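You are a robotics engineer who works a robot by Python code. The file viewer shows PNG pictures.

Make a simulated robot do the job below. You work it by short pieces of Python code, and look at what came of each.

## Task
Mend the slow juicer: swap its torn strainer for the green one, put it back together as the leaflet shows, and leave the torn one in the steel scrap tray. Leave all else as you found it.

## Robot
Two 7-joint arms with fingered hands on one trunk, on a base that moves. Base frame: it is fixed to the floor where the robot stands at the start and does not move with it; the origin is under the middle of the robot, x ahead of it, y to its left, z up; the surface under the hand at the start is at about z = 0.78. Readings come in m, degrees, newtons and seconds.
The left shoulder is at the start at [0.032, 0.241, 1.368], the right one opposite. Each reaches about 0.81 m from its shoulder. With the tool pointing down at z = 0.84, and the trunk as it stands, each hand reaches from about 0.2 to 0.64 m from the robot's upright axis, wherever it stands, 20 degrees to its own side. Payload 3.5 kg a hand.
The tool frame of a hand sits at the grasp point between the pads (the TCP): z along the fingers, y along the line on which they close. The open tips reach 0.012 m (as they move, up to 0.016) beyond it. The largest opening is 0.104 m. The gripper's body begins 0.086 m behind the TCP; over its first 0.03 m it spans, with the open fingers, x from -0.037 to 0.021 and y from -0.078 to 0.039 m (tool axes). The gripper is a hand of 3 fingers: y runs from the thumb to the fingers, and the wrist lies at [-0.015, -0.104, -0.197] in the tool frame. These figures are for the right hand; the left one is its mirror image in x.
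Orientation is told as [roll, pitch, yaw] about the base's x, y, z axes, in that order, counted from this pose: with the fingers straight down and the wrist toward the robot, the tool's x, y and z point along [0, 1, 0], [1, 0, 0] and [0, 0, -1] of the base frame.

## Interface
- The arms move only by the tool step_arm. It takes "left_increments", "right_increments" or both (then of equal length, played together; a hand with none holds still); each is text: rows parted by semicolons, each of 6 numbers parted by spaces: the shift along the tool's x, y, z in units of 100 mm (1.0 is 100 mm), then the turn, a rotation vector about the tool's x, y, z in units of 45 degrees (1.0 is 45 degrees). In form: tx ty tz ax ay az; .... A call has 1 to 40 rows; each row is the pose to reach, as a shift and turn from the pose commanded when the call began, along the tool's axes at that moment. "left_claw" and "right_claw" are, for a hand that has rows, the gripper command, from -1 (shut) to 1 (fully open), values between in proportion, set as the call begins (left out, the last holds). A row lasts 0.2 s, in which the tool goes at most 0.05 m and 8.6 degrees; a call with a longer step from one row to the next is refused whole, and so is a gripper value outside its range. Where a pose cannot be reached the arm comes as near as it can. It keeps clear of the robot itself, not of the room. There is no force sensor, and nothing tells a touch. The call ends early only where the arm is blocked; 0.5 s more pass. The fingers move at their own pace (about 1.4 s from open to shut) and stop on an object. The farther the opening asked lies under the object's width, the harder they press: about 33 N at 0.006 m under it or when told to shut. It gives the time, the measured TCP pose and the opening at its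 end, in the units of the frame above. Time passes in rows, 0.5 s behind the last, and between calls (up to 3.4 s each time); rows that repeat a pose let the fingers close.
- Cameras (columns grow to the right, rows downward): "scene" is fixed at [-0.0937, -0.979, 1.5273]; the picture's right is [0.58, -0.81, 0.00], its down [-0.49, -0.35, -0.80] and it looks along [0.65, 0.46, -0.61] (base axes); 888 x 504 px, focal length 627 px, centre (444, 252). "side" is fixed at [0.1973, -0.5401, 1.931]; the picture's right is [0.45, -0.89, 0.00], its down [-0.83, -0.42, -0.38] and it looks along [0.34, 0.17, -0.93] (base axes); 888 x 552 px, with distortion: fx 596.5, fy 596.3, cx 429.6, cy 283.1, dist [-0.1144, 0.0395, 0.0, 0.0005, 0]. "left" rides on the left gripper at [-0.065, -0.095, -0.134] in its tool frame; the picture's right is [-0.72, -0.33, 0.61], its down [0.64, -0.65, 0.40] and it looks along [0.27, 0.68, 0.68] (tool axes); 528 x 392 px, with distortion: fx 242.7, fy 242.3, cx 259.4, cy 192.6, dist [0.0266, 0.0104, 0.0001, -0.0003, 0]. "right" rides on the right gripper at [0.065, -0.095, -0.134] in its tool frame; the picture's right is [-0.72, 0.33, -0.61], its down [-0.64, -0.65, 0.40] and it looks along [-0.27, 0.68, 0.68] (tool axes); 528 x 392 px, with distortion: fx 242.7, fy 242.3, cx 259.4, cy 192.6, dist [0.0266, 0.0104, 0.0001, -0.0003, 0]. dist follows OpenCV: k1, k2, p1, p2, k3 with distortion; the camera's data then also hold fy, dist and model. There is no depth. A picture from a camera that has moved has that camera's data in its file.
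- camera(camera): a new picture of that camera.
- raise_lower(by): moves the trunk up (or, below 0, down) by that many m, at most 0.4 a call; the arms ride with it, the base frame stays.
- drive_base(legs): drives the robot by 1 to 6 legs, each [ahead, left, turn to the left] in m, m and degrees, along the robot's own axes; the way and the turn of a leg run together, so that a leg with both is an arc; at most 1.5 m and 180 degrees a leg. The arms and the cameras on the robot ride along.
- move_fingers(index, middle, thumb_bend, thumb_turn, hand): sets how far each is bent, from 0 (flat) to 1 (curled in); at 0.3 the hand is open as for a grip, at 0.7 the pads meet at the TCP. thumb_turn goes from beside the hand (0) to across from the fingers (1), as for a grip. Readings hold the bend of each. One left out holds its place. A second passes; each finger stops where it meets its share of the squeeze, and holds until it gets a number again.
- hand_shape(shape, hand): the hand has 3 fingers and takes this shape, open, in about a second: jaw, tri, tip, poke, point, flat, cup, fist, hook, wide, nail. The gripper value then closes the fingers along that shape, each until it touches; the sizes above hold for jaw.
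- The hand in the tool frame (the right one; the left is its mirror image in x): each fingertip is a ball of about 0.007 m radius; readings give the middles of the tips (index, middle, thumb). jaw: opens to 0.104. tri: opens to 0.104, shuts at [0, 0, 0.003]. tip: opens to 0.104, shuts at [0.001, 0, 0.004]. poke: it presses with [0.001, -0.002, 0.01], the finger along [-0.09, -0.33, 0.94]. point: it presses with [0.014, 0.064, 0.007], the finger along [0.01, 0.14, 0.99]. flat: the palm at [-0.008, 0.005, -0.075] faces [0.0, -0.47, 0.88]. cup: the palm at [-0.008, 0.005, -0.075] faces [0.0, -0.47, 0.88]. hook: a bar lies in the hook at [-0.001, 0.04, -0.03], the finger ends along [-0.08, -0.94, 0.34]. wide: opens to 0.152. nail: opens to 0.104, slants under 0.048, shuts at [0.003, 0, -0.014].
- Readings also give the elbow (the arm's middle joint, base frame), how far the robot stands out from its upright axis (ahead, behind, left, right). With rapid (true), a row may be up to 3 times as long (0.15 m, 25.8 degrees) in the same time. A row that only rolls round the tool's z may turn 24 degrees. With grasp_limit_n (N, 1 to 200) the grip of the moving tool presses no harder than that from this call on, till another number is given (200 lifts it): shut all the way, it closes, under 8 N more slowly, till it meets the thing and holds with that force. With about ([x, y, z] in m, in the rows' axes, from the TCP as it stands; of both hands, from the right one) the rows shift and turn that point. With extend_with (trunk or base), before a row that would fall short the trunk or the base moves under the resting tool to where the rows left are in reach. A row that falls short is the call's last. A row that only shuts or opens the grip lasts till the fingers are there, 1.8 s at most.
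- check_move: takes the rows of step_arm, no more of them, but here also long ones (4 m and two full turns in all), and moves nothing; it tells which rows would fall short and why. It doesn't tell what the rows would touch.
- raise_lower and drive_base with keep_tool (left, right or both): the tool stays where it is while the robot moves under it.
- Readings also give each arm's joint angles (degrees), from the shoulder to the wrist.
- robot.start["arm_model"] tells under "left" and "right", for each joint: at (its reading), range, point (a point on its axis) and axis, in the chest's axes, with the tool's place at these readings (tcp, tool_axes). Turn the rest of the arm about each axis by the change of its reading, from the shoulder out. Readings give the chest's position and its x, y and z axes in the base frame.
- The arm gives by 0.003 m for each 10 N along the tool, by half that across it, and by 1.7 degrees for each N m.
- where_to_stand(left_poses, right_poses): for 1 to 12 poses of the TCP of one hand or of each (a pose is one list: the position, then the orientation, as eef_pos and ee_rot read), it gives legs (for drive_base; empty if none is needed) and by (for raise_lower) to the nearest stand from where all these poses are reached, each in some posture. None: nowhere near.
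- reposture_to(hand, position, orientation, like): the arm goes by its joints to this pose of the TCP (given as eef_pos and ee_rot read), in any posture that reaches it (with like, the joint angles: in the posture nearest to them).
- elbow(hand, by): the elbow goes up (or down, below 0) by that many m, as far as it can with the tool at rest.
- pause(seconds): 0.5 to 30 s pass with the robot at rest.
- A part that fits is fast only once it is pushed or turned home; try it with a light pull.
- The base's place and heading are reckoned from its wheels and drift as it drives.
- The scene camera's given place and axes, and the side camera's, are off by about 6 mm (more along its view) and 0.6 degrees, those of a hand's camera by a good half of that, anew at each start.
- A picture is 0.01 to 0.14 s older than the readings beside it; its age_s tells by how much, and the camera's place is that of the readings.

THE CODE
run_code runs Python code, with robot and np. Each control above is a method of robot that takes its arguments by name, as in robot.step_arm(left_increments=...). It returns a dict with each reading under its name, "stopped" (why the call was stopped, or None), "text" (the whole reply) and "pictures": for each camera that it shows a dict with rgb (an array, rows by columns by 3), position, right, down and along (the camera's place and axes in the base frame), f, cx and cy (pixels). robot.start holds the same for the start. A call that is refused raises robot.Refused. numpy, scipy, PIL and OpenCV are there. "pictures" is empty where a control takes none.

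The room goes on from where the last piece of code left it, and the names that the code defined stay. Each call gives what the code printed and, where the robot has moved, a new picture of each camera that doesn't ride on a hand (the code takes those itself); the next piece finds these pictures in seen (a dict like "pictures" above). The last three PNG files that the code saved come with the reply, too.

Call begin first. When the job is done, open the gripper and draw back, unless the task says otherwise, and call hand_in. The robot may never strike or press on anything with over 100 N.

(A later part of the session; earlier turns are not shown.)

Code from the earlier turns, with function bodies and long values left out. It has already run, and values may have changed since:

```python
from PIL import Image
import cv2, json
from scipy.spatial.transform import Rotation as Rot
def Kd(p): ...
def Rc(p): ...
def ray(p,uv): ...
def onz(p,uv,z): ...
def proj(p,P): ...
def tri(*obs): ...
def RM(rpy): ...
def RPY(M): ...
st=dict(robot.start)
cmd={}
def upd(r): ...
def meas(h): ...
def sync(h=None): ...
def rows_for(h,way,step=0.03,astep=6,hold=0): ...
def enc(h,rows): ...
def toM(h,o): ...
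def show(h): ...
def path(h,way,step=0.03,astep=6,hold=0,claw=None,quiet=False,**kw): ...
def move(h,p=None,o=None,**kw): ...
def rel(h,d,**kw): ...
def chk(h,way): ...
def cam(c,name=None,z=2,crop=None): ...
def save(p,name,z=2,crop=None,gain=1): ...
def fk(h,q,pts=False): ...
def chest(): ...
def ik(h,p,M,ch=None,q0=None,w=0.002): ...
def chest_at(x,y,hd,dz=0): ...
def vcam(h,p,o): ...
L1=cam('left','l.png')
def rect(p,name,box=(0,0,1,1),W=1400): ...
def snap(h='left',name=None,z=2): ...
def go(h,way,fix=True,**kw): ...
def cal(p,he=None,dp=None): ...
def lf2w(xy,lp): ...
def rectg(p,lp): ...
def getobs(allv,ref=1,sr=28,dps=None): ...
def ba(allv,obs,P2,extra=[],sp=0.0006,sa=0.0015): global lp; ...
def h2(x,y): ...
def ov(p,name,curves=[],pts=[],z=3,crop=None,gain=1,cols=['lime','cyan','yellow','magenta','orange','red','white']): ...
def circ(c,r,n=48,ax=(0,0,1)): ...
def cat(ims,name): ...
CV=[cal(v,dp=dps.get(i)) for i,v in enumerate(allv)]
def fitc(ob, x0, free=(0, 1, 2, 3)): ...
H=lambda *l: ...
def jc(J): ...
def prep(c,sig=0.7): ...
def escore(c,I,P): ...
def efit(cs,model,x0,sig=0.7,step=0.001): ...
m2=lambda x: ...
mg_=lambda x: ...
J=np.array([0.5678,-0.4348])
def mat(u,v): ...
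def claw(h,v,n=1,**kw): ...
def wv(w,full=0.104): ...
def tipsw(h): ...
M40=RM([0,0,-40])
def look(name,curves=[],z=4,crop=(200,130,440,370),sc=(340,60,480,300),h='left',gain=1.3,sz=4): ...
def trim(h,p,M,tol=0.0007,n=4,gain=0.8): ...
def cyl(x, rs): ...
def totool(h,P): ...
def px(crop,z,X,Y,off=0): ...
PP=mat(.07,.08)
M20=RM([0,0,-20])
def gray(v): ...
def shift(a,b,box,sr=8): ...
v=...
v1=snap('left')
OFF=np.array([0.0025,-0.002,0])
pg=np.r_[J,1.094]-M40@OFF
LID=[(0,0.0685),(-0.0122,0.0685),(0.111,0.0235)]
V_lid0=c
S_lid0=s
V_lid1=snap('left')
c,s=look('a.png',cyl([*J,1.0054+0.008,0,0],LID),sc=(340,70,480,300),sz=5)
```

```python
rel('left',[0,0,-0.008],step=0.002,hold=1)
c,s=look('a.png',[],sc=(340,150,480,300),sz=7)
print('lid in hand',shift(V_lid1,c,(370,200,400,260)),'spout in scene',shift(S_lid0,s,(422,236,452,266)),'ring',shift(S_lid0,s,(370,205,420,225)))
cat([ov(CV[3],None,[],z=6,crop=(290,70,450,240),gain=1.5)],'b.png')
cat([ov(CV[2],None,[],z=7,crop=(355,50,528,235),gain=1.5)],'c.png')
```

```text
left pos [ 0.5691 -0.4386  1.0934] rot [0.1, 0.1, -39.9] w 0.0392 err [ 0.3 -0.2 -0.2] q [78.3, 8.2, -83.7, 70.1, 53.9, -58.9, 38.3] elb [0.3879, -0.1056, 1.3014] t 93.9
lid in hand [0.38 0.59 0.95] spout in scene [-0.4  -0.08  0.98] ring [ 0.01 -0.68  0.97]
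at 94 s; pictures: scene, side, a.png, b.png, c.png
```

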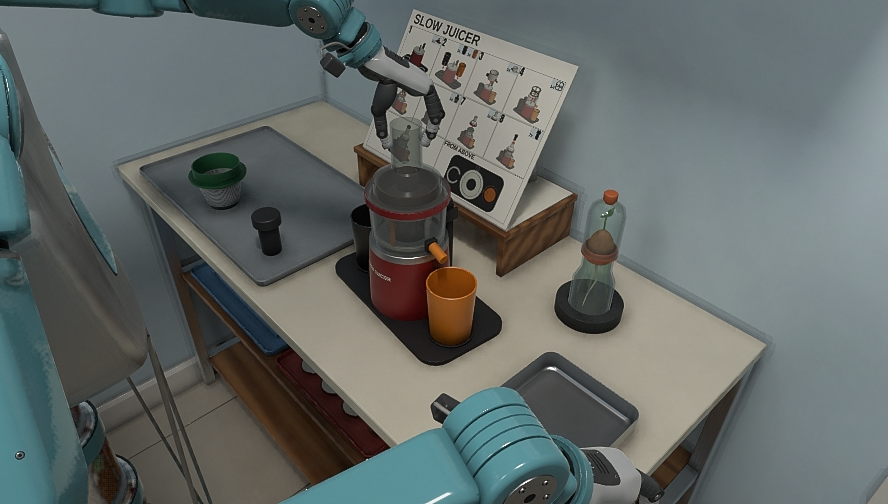

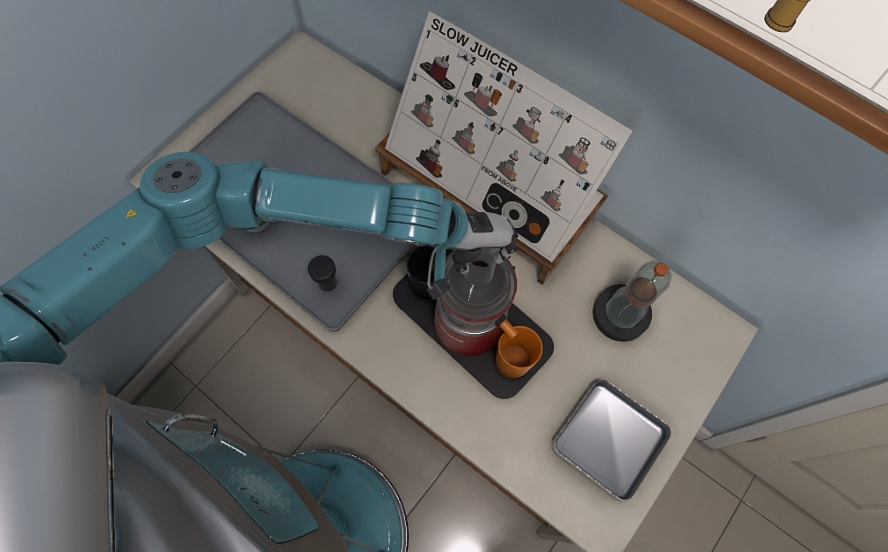

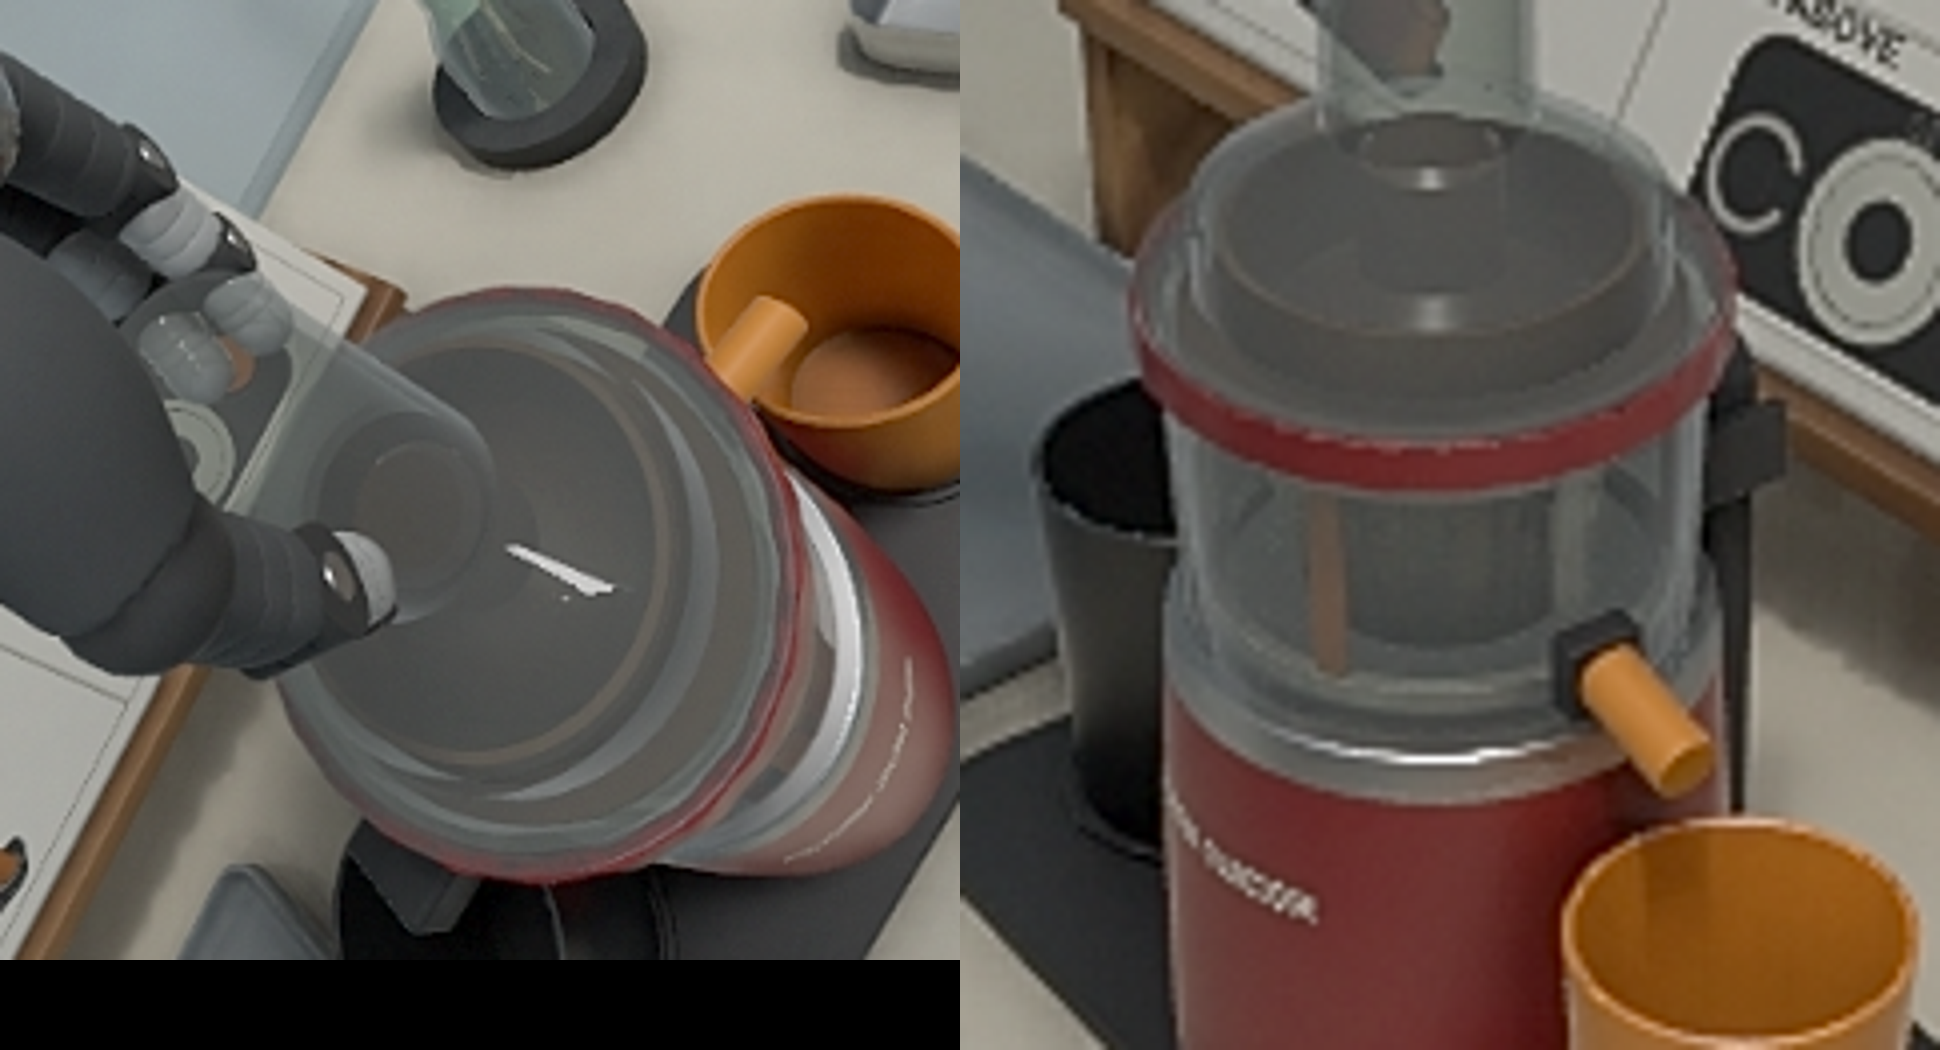

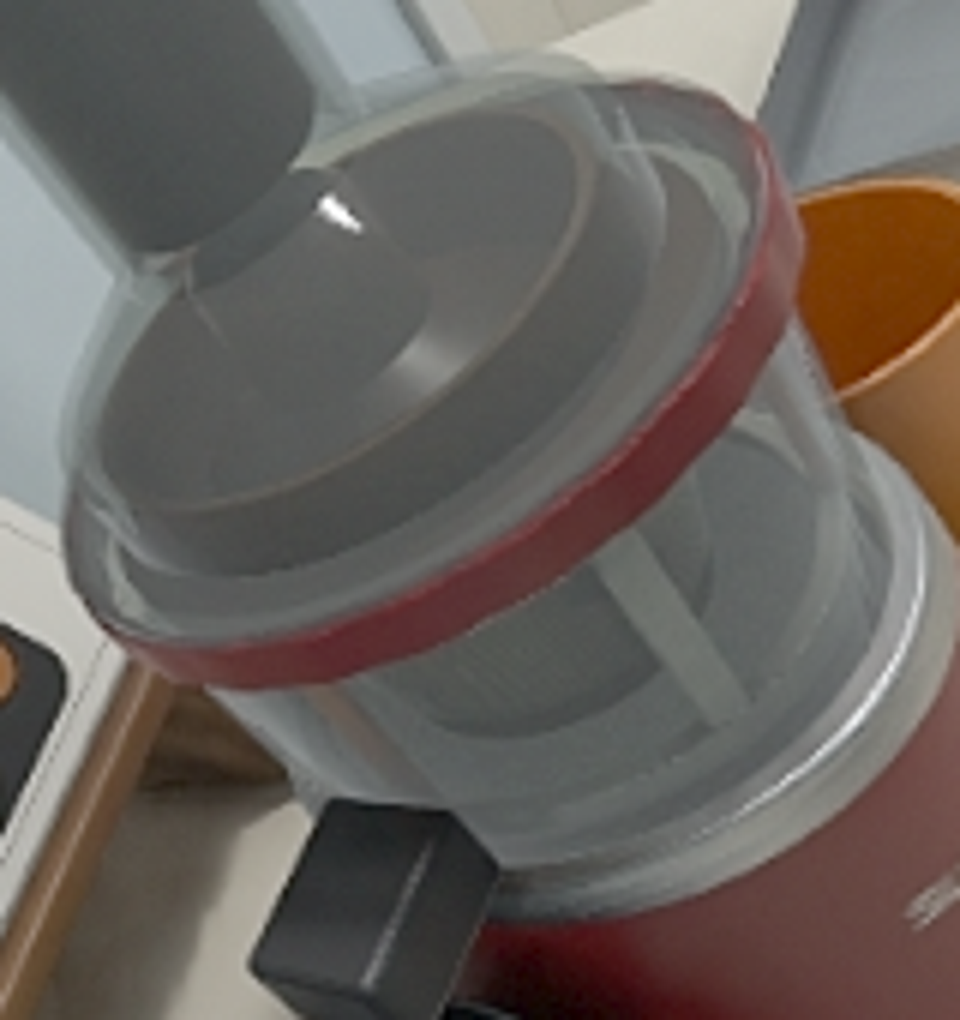

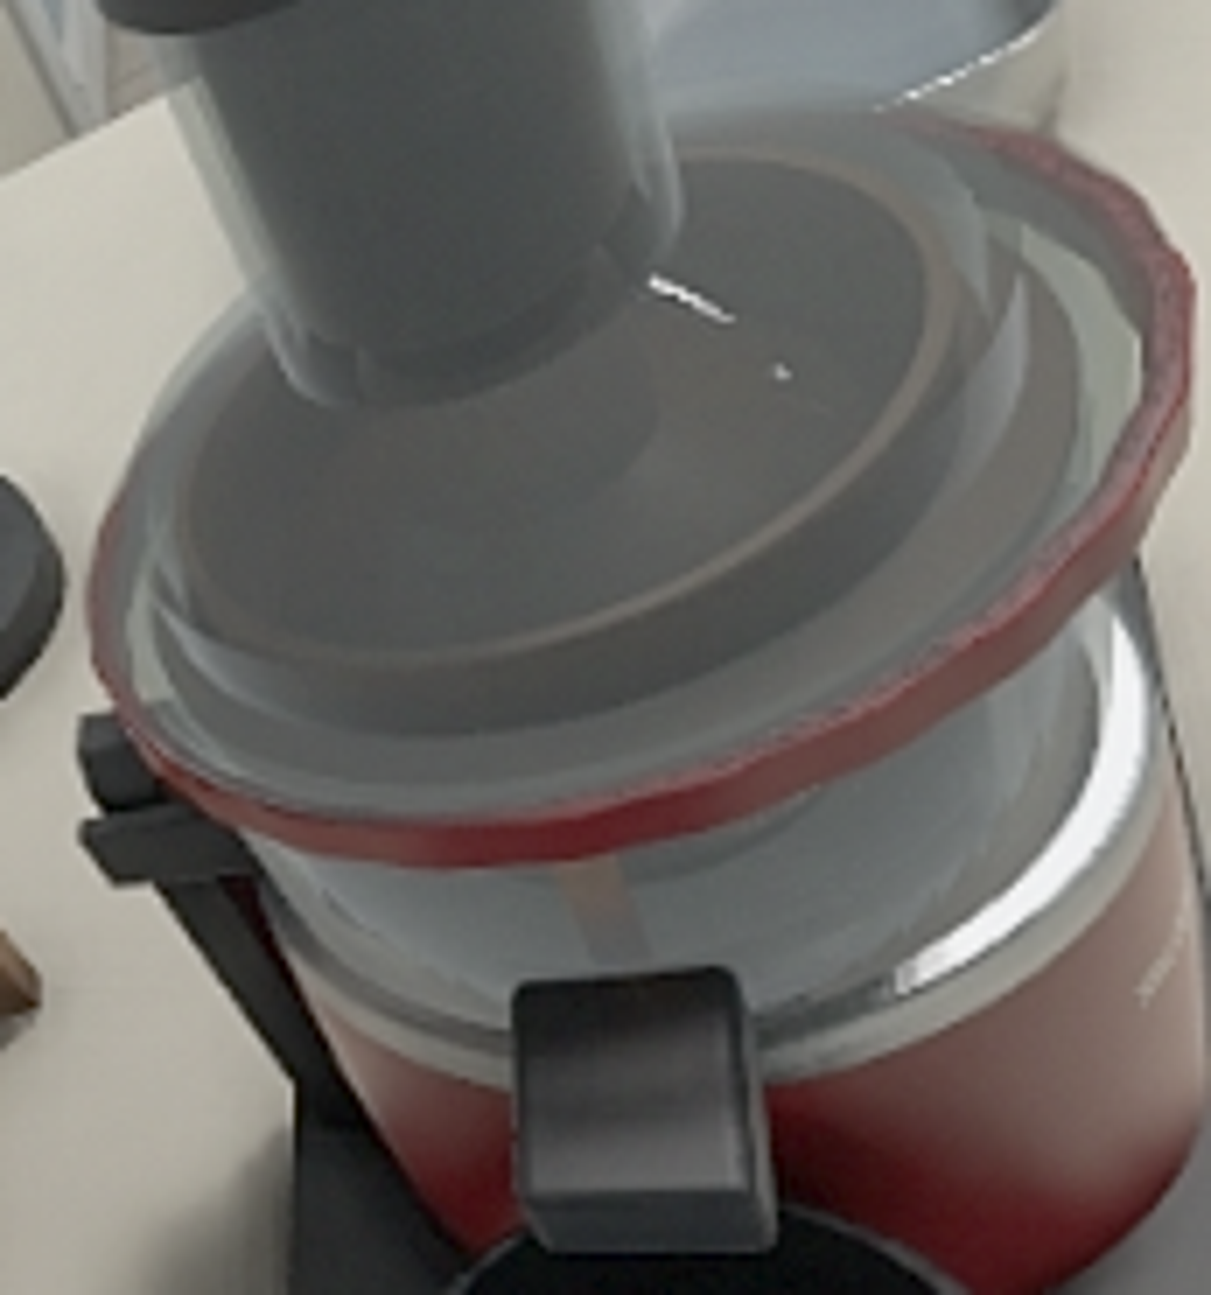

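```python
for nm,a,b in [('close',V_lid0,V_lid1),('now',V_lid0,c)]:
    print(nm,'bottle',shift(a,b,(305,125,365,178)),'cup',shift(a,b,(395,172,440,240)),'leaflet',shift(a,b,(150,300,240,380)),'ring top',shift(a,b,(310,195,360,215)),'ring bottom',shift(a,b,(310,335,360,355)), 'body',shift(a,b,(390,290,440,350)))
for nm,box in dict(chute=(388,115,424,130),ringL=(360,185,375,212),ringR=(440,185,456,212),ringF=(385,210,430,225),spout=(430,245,452,266),fork=(450,203,462,225),body=(366,262,396,288)).items(): print(nm,shift(S_lid0,s,box))
rect(L1,'a.png',box=(0.48,0.38,0.75,0.70),W=900)
rect(CV[2],'b.png',box=(0.48,0.38,1.0,0.97),W=1100)
```

```text
close bottle [-0.56 -1.08  0.99] cup [-0.39 -0.93  1.  ] leaflet [ 0.04 -0.47  0.98] ring top [-0.34 -0.01  1.  ] ring bottom [0.03 0.08 1.  ] body [-0.15 -1.7   0.96]
now bottle [-0.08 -1.17  1.  ] cup [ 0.56 -0.83  1.  ] leaflet [ 0.57 -1.15  0.98] ring top [-1.02  0.22  1.  ] ring bottom [-1.37  0.51  0.99] body [ 0.14 -0.77  0.98]
chute [ 0.04 -0.08  0.99]
ringL [ 0.09 -0.13  0.99]
ringR [-0.08 -0.    1.  ]
ringF [-0.08 -0.71  0.94]
spout [-0.38  0.08  0.98]
fork [ 0.03 -0.04  1.  ]
body [-0.04  0.01  1.  ]
at 94 s; pictures: a.png, b.png
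```

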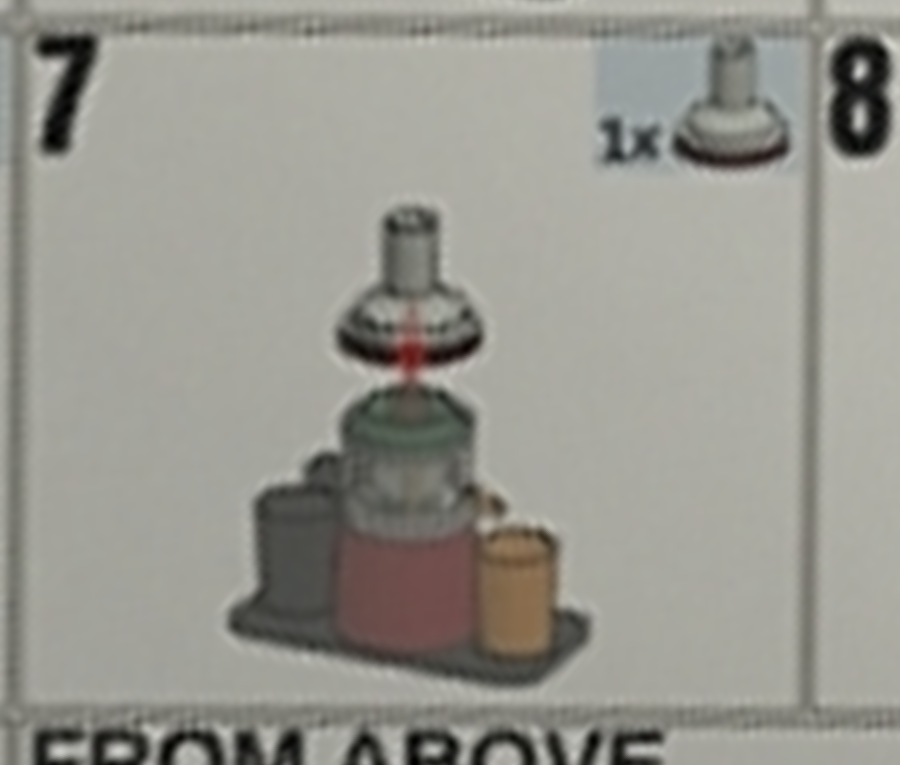

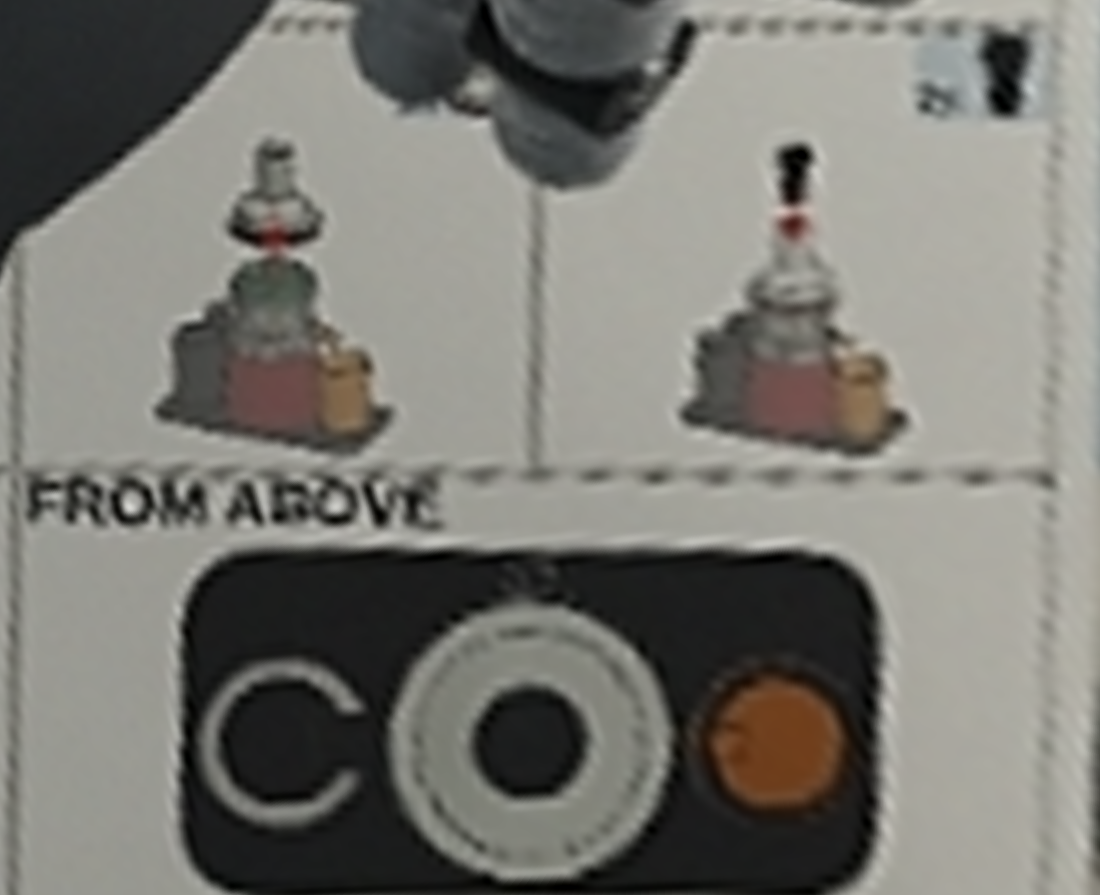

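```python
cprev=c
claw('left',wv(0.066),4)
c,s=look('a.png',[],sc=(340,150,480,300),sz=7)
BOX=dict(ringL=(360,185,375,212),ringR=(440,185,456,212),ringF=(385,210,430,225),spout=(430,245,452,266),fork=(450,203,462,225),body=(366,262,396,288),wiper=(386,222,400,250))
def rep(s,ref=None):
    print({nm:tuple(float(x) for x in shift(ref or S_lid0,s,box,sr=12)) for nm,box in BOX.items()})
rep(s)
for nm,a,b in [('vs open',V_lid0,c),('vs closed',cprev,c)]:
    print(nm,'bottle',shift(a,b,(305,125,365,178)),'cup',shift(a,b,(395,172,440,240)),'leaflet',shift(a,b,(150,300,240,380)),'ring top',shift(a,b,(310,195,360,215)),'ring bottom',shift(a,b,(310,335,360,355)), 'body',shift(a,b,(390,290,440,350)))
```

```text
left w 0.0661 bend [0.45, 0.45, 0.44, 0.99] tips [[-0.0058, 0.0404, 0.0045], [0.0108, 0.0389, 0.0034], [-0.0004, -0.0413, 0.0029]] pos [0.5686, -0.4387, 1.0932] [0.1, 0.1, -39.9] None
{'ringL': (0.08, -0.12, 0.99), 'ringR': (-0.1, -0.02, 1.0), 'ringF': (-0.17, -0.71, 0.95), 'spout': (-0.37, 0.06, 0.99), 'fork': (0.04, -0.06, 1.0), 'body': (-0.03, 0.01, 1.0), 'wiper': (-0.6, -0.89, 0.96)}
vs open bottle [-0.59 -1.25  0.99] cup [-0.2  -1.02  1.  ] leaflet [ 0.18 -0.51  0.99] ring top [-1.64  0.14  1.  ] ring bottom [-1.86  0.32  0.99] body [-0.65 -0.71  0.98]
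vs closed bottle [-0.5  -0.1   0.99] cup [-0.76 -0.21  1.  ] leaflet [-0.33  0.04  0.98] ring top [-0.64 -0.1   1.  ] ring bottom [-0.79 -0.15  1.  ] body [-0.81  0.15  0.99]
at 96 s; pictures: scene, side, a.png
```

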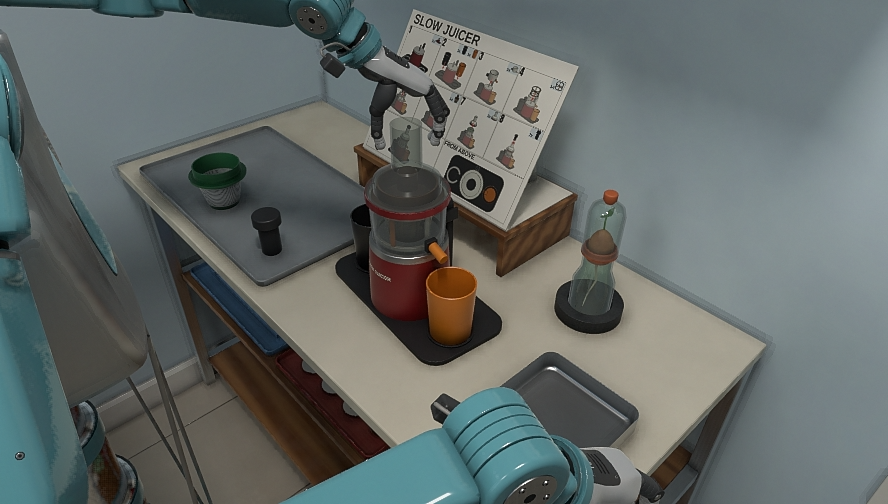

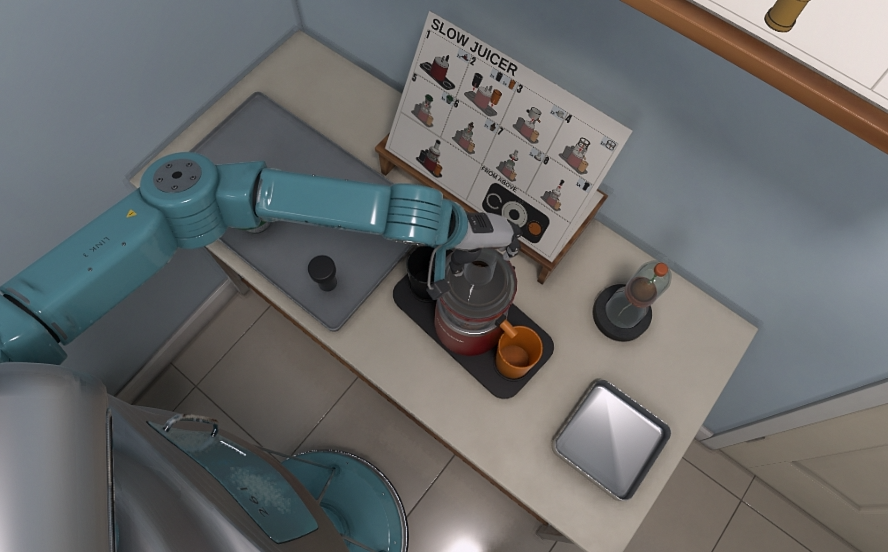

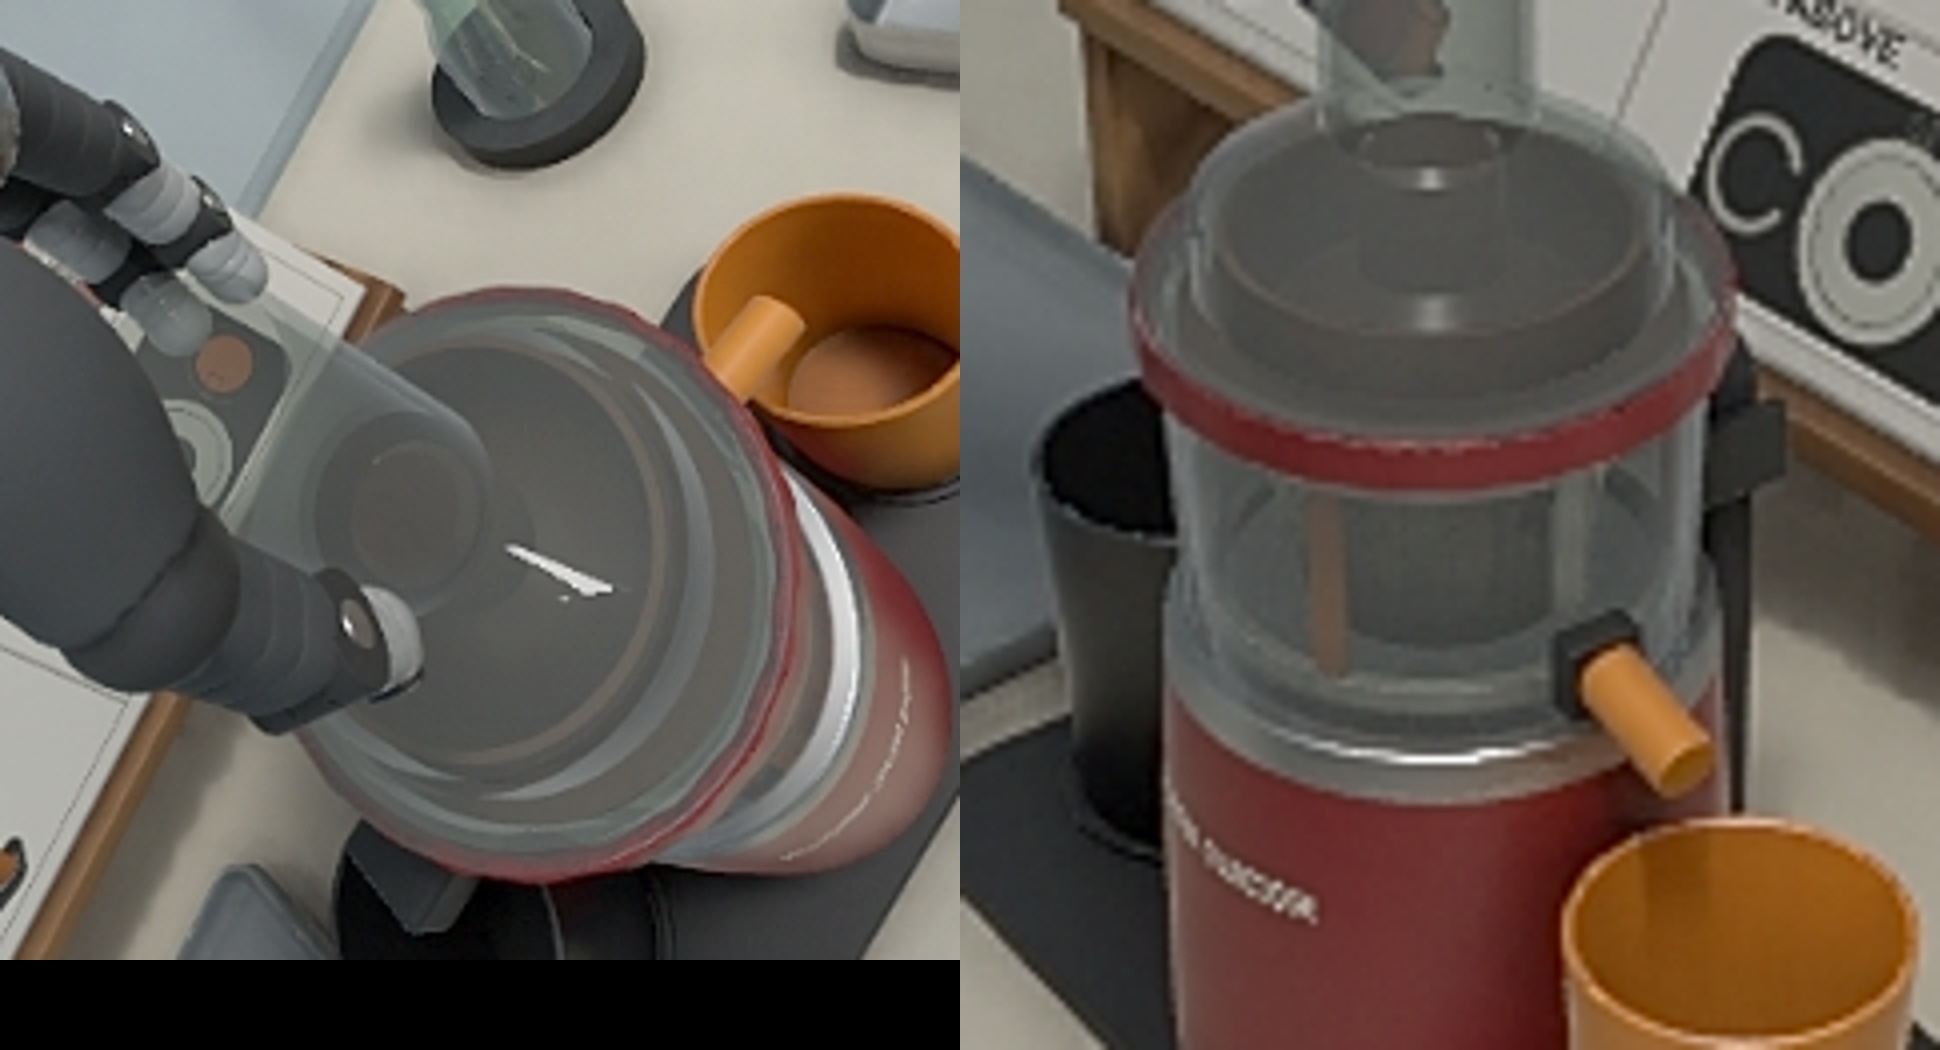

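```python
def unwrap(c,C,z,r0=0.058,r1=0.076,a0=-200,a1=60,n=1300,m=110):
    A,Rr=np.meshgrid(np.radians(np.linspace(a0,a1,n)),np.linspace(r1,r0,m))
    P=np.stack([C[0]+Rr*np.cos(A),C[1]+Rr*np.sin(A),np.full_like(A,z)],-1)
    uv=proj(c,P.reshape(-1,3)).reshape(m,n,2).astype(np.float32)
    return (255*(cv2.remap(c['rgb'],uv[...,0],uv[...,1],cv2.INTER_CUBIC)/255.)**(1/1.4)).astype(np.uint8)
def turn(h,C,deg,dz=0,astep=1.5,hold=1,**kw):
    p,M=cmd[h];way=[];n=max(1,int(np.ceil(abs(deg)/astep)))
    for i in range(1,n+1):
        Z=Rot.from_euler('z',deg*i/n,degrees=True).as_matrix();c0=np.r_[C,p[2]]
        way.append((c0+Z@(p-c0)+[0,0,dz*i/n],Z@M))
    return path(h,way,hold=hold,**kw)
claw('left',-1,8,grasp_limit_n=16)
sync('left');J1=J+[0.0005,0.0008]
c=cal(snap('left'));U=[unwrap(c,J1,1.0054)];Vs=[c]
for k in range(2):
    turn('left',J1,4)
    c,s=look('b.png',[],sc=(340,150,480,300),sz=6);rep(s);print(st['left_width'],st['left_fingertips'])
    U.append(unwrap(c,J1,1.0054));Vs.append(c)
Image.fromarray(np.vstack(U)).resize((1300,len(U)*220)).save('a.png')
```

```text
left w 0.0395 bend [0.57, 0.56, 0.54, 1.0] tips [[-0.0062, 0.0245, 0.0041], [0.0112, 0.025, 0.0045], [0.0003, -0.0312, 0.0034]] pos [0.5687, -0.4391, 1.093] [0.1, 0.2, -39.9] None
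left pos [ 0.5696 -0.4398  1.0928] rot [0.1, 0.2, -36.5] w 0.0393 err [ 0.5 -0.7 -0.2] q [78.2, 7.8, -83.8, 70.7, 51.5, -60.7, 43.1] elb [0.3851, -0.1076, 1.2991] t 99.4
{'ringL': (-0.17, -0.02, 0.99), 'ringR': (-0.33, -0.06, 0.98), 'ringF': (-0.68, -0.78, 0.96), 'spout': (-0.41, 0.04, 0.98), 'fork': (-0.01, -0.12, 1.0), 'body': (-0.04, 0.01, 1.0), 'wiper': (-0.75, -0.83, 0.97)}
0.0393 [[-0.0059, 0.0237, 0.0038], [0.0109, 0.0246, 0.0039], [0.0013, -0.0315, 0.0034]]
left pos [ 0.5694 -0.4399  1.093 ] rot [0.1, 0.1, -32.6] w 0.0393 err [-0.  -0.9  0. ] q [78.2, 7.1, -83.9, 71.0, 49.1, -62.9, 47.9] elb [0.3828, -0.1096, 1.2973] t 100.3
{'ringL': (-0.16, -0.02, 0.99), 'ringR': (-0.34, -0.07, 0.98), 'ringF': (-0.24, -0.86, 0.97), 'spout': (-0.26, -0.51, 0.99), 'fork': (-0.04, -0.24, 0.98), 'body': (-0.04, -0.0, 1.0), 'wiper': (-0.38, -0.57, 0.94)}
0.0393 [[-0.0059, 0.0237, 0.0038], [0.0109, 0.0246, 0.0039], [0.0032, -0.0311, 0.0033]]
at 100 s; pictures: scene, side, b.png, a.png
```

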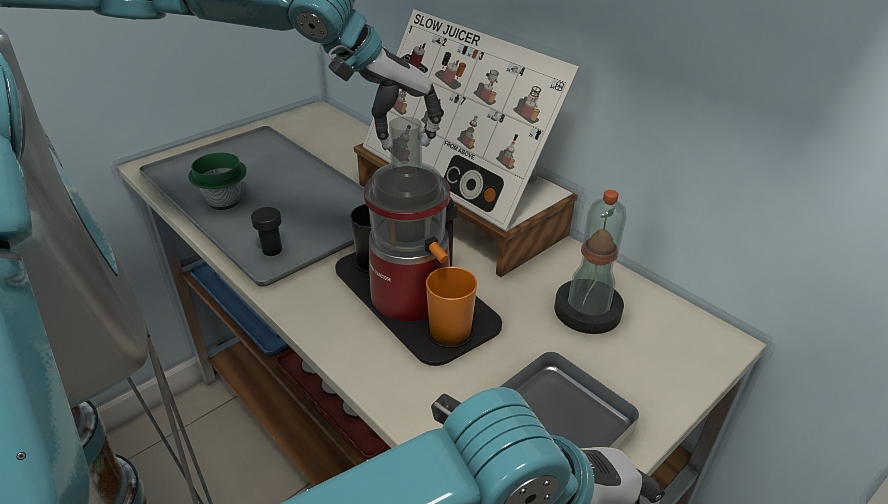

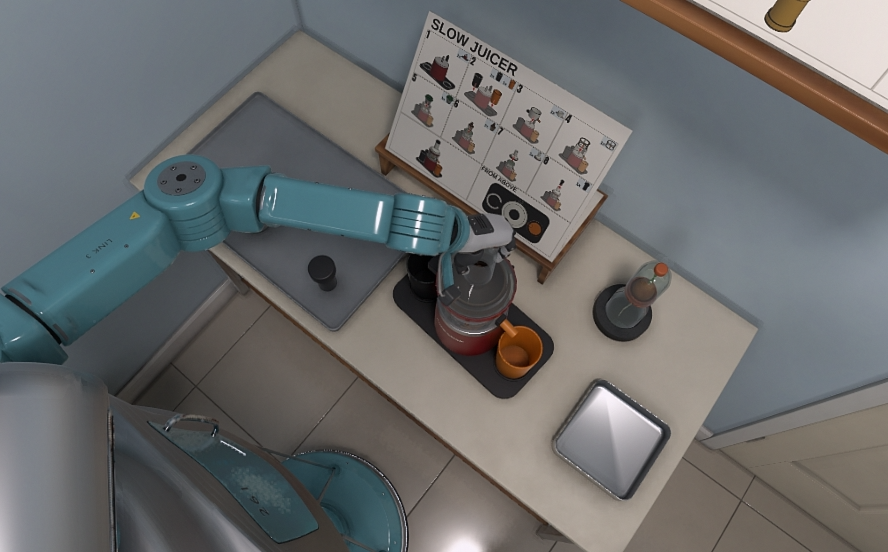

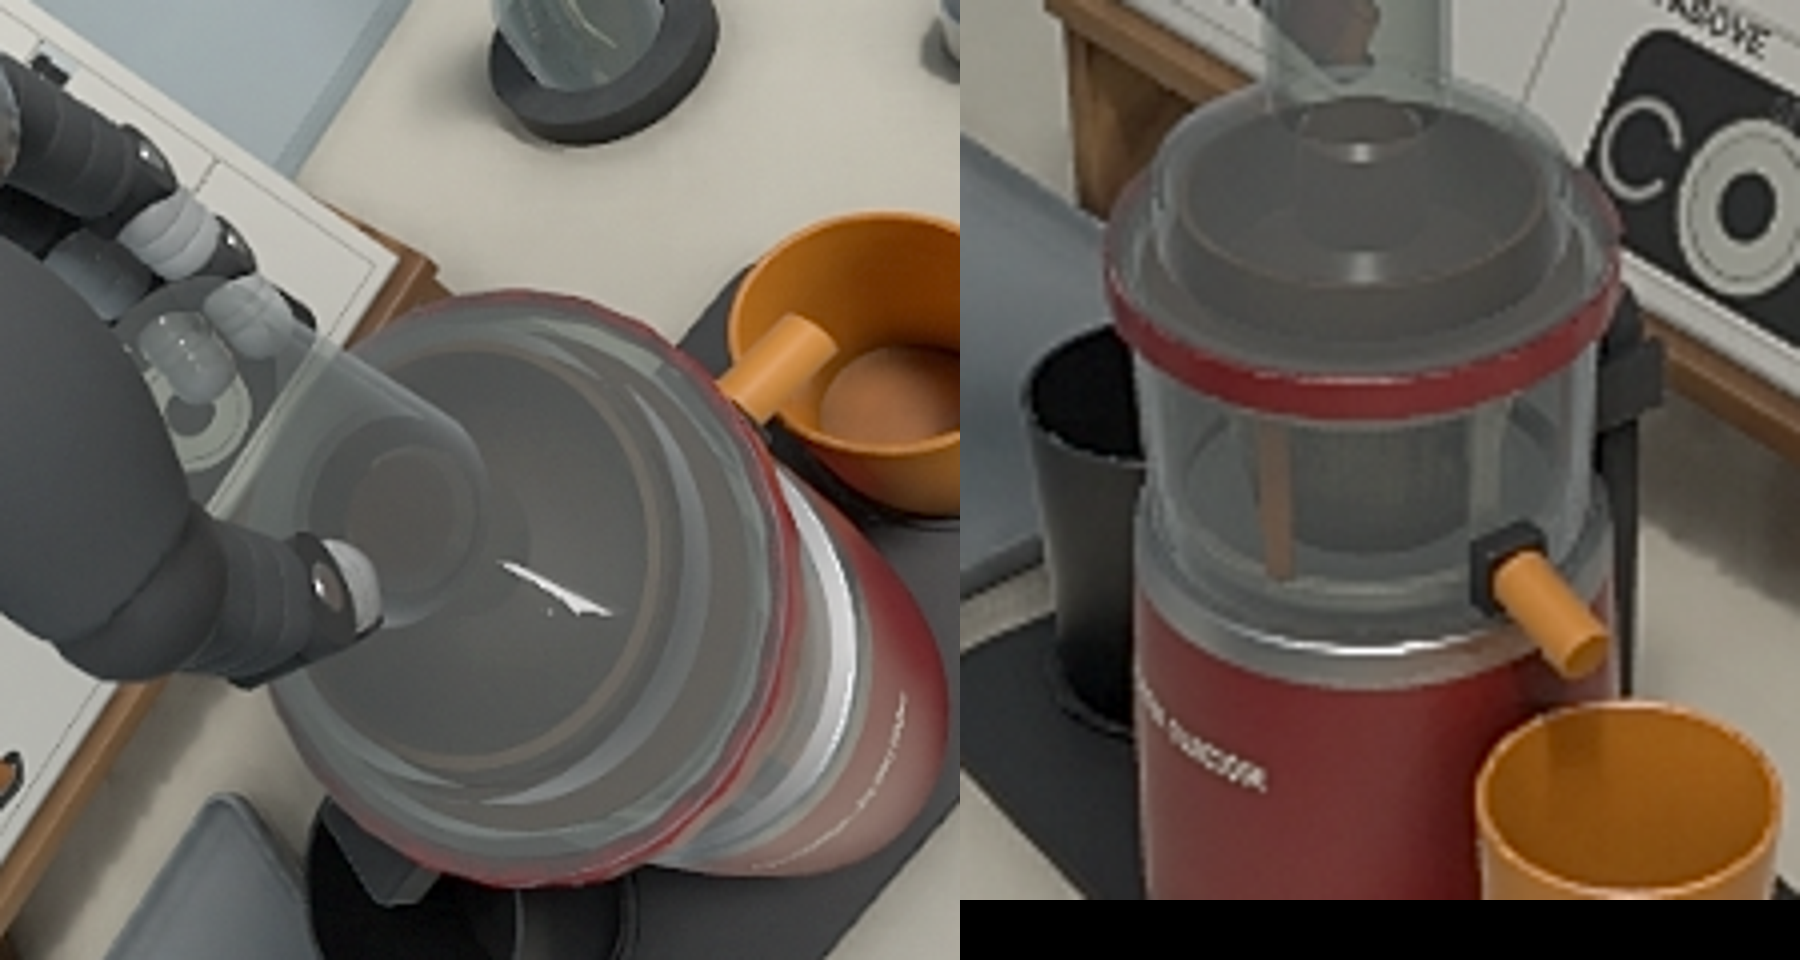

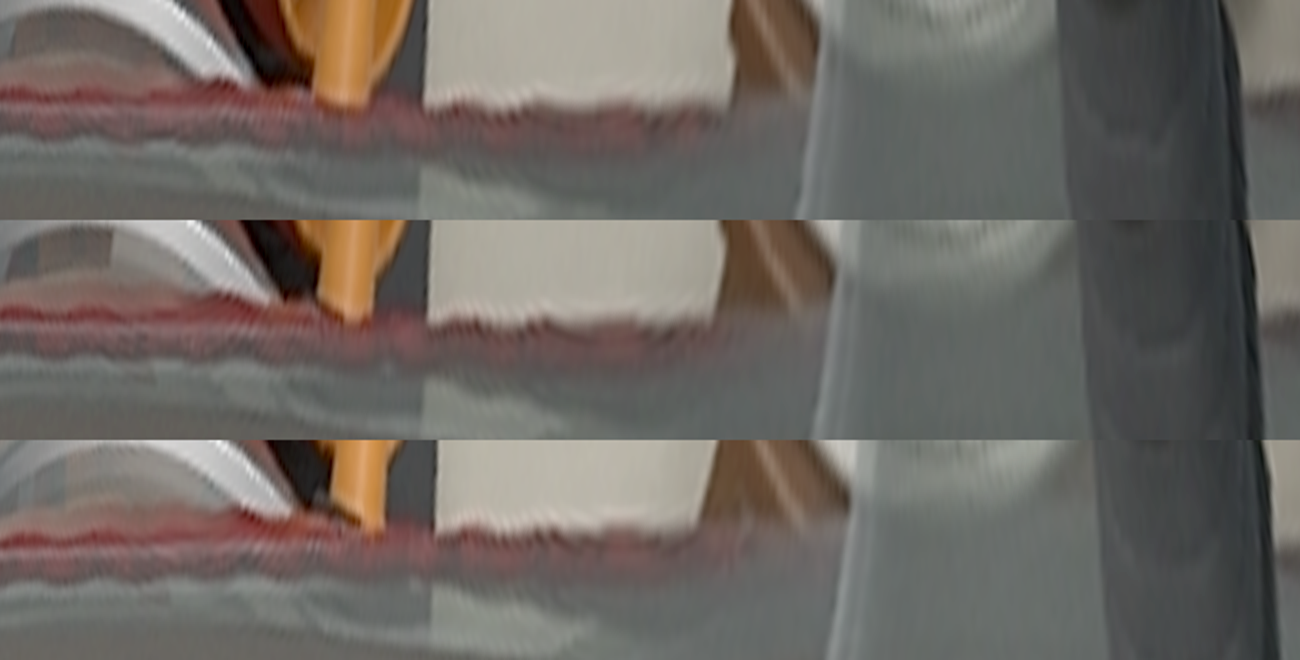

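```python
turn('left',J1,-8)
claw('left',wv(0.07),4)
c,s=look('b.png',[],sc=(340,150,480,300),sz=6);rep(s)
def sp(X,Y): return px((340,150,480,300),7,X,Y,960)
print('spout tip',tri((CV[8],(330+463/4-.5,1037/4-.5)),(CV[9],(380+675/5-.5,210+628/5-.5)),(CV[0],h2(914,496)),(CV[4],h2(893,412))))
print('spout root',tri((CV[8],(330+415/4-.5,985/4-.5)),(CV[9],(380+618/5-.5,210+562/5-.5)),(CV[4],h2(838,420))))
c2=(355,50,528,235);c3=(290,70,450,240)
for nm,a,b in [('pulp root top back',(512,985),(335,800)),('pulp root top front',(735,968),(452,810)),('pulp tip top back',(520,1197),(250,967)),('pulp tip top front',(755,1192),(365,987))]:
    P,e=tri((CV[2],px(c2,7,*a)),(CV[3],px(c3,6,*b)));d=P[:2]-J;print(nm,P,e,np.hypot(*d).round(4),np.degrees(np.arctan2(d[1],d[0])).round(1))
cu=[circ([*J,0.985],0.064),circ([*J,0.96],0.063),circ([*J,0.925],0.062),circ([*J,0.91],0.068),circ([*J,0.90],0.069)]
cat([ov(CV[3],None,cu,z=5,crop=(290,70,490,280),gain=1.5),ov(CV[8],None,cu,z=7,crop=(350,160,470,310),gain=1.5)],'a.png')
```

```text
left pos [ 0.5675 -0.4382  1.0927] rot [0.1, 0.2, -40.2] w 0.039 err [-1.2  0.9 -0.3] q [78.0, 8.3, -83.2, 70.4, 53.5, -59.4, 38.1] elb [0.3873, -0.1063, 1.3027] t 102.2
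left w 0.0724 bend [0.43, 0.43, 0.42, 0.99] tips [[-0.006, 0.0416, 0.0038], [0.0106, 0.0415, 0.0046], [-0.0009, -0.0431, 0.0038]] pos [0.5675, -0.4383, 1.093] [0.1, 0.2, -40.2] None
{'ringL': (-0.59, 0.04, 0.99), 'ringR': (-0.9, -0.64, 0.98), 'ringF': (-0.61, -0.36, 0.91), 'spout': (-0.18, -0.21, 0.99), 'fork': (-0.05, -0.22, 0.98), 'body': (-0.04, 0.01, 1.0), 'wiper': (-0.31, 0.03, 0.97)}
spout tip (array([ 0.5359, -0.5311,  0.9307]), [0.0016, 0.0015, 0.0013, 0.0004])
spout root (array([ 0.5474, -0.5013,  0.9355]), [0.0002, 0.0004, 0.0005])
pulp root top back [ 0.5995 -0.3827  0.9406] [0.0001, 0.0001] 0.061 58.6
pulp root top front [ 0.5718 -0.3717  0.9447] [0.0004, 0.0004] 0.0632 86.4
pulp tip top back [ 0.6112 -0.3435  0.942 ] [0.0, 0.0] 0.1011 64.6
pulp tip top front [ 0.5834 -0.3341  0.9458] [0.0006, 0.0006] 0.1019 81.2
at 104 s; pictures: scene, side, b.png, a.png
```

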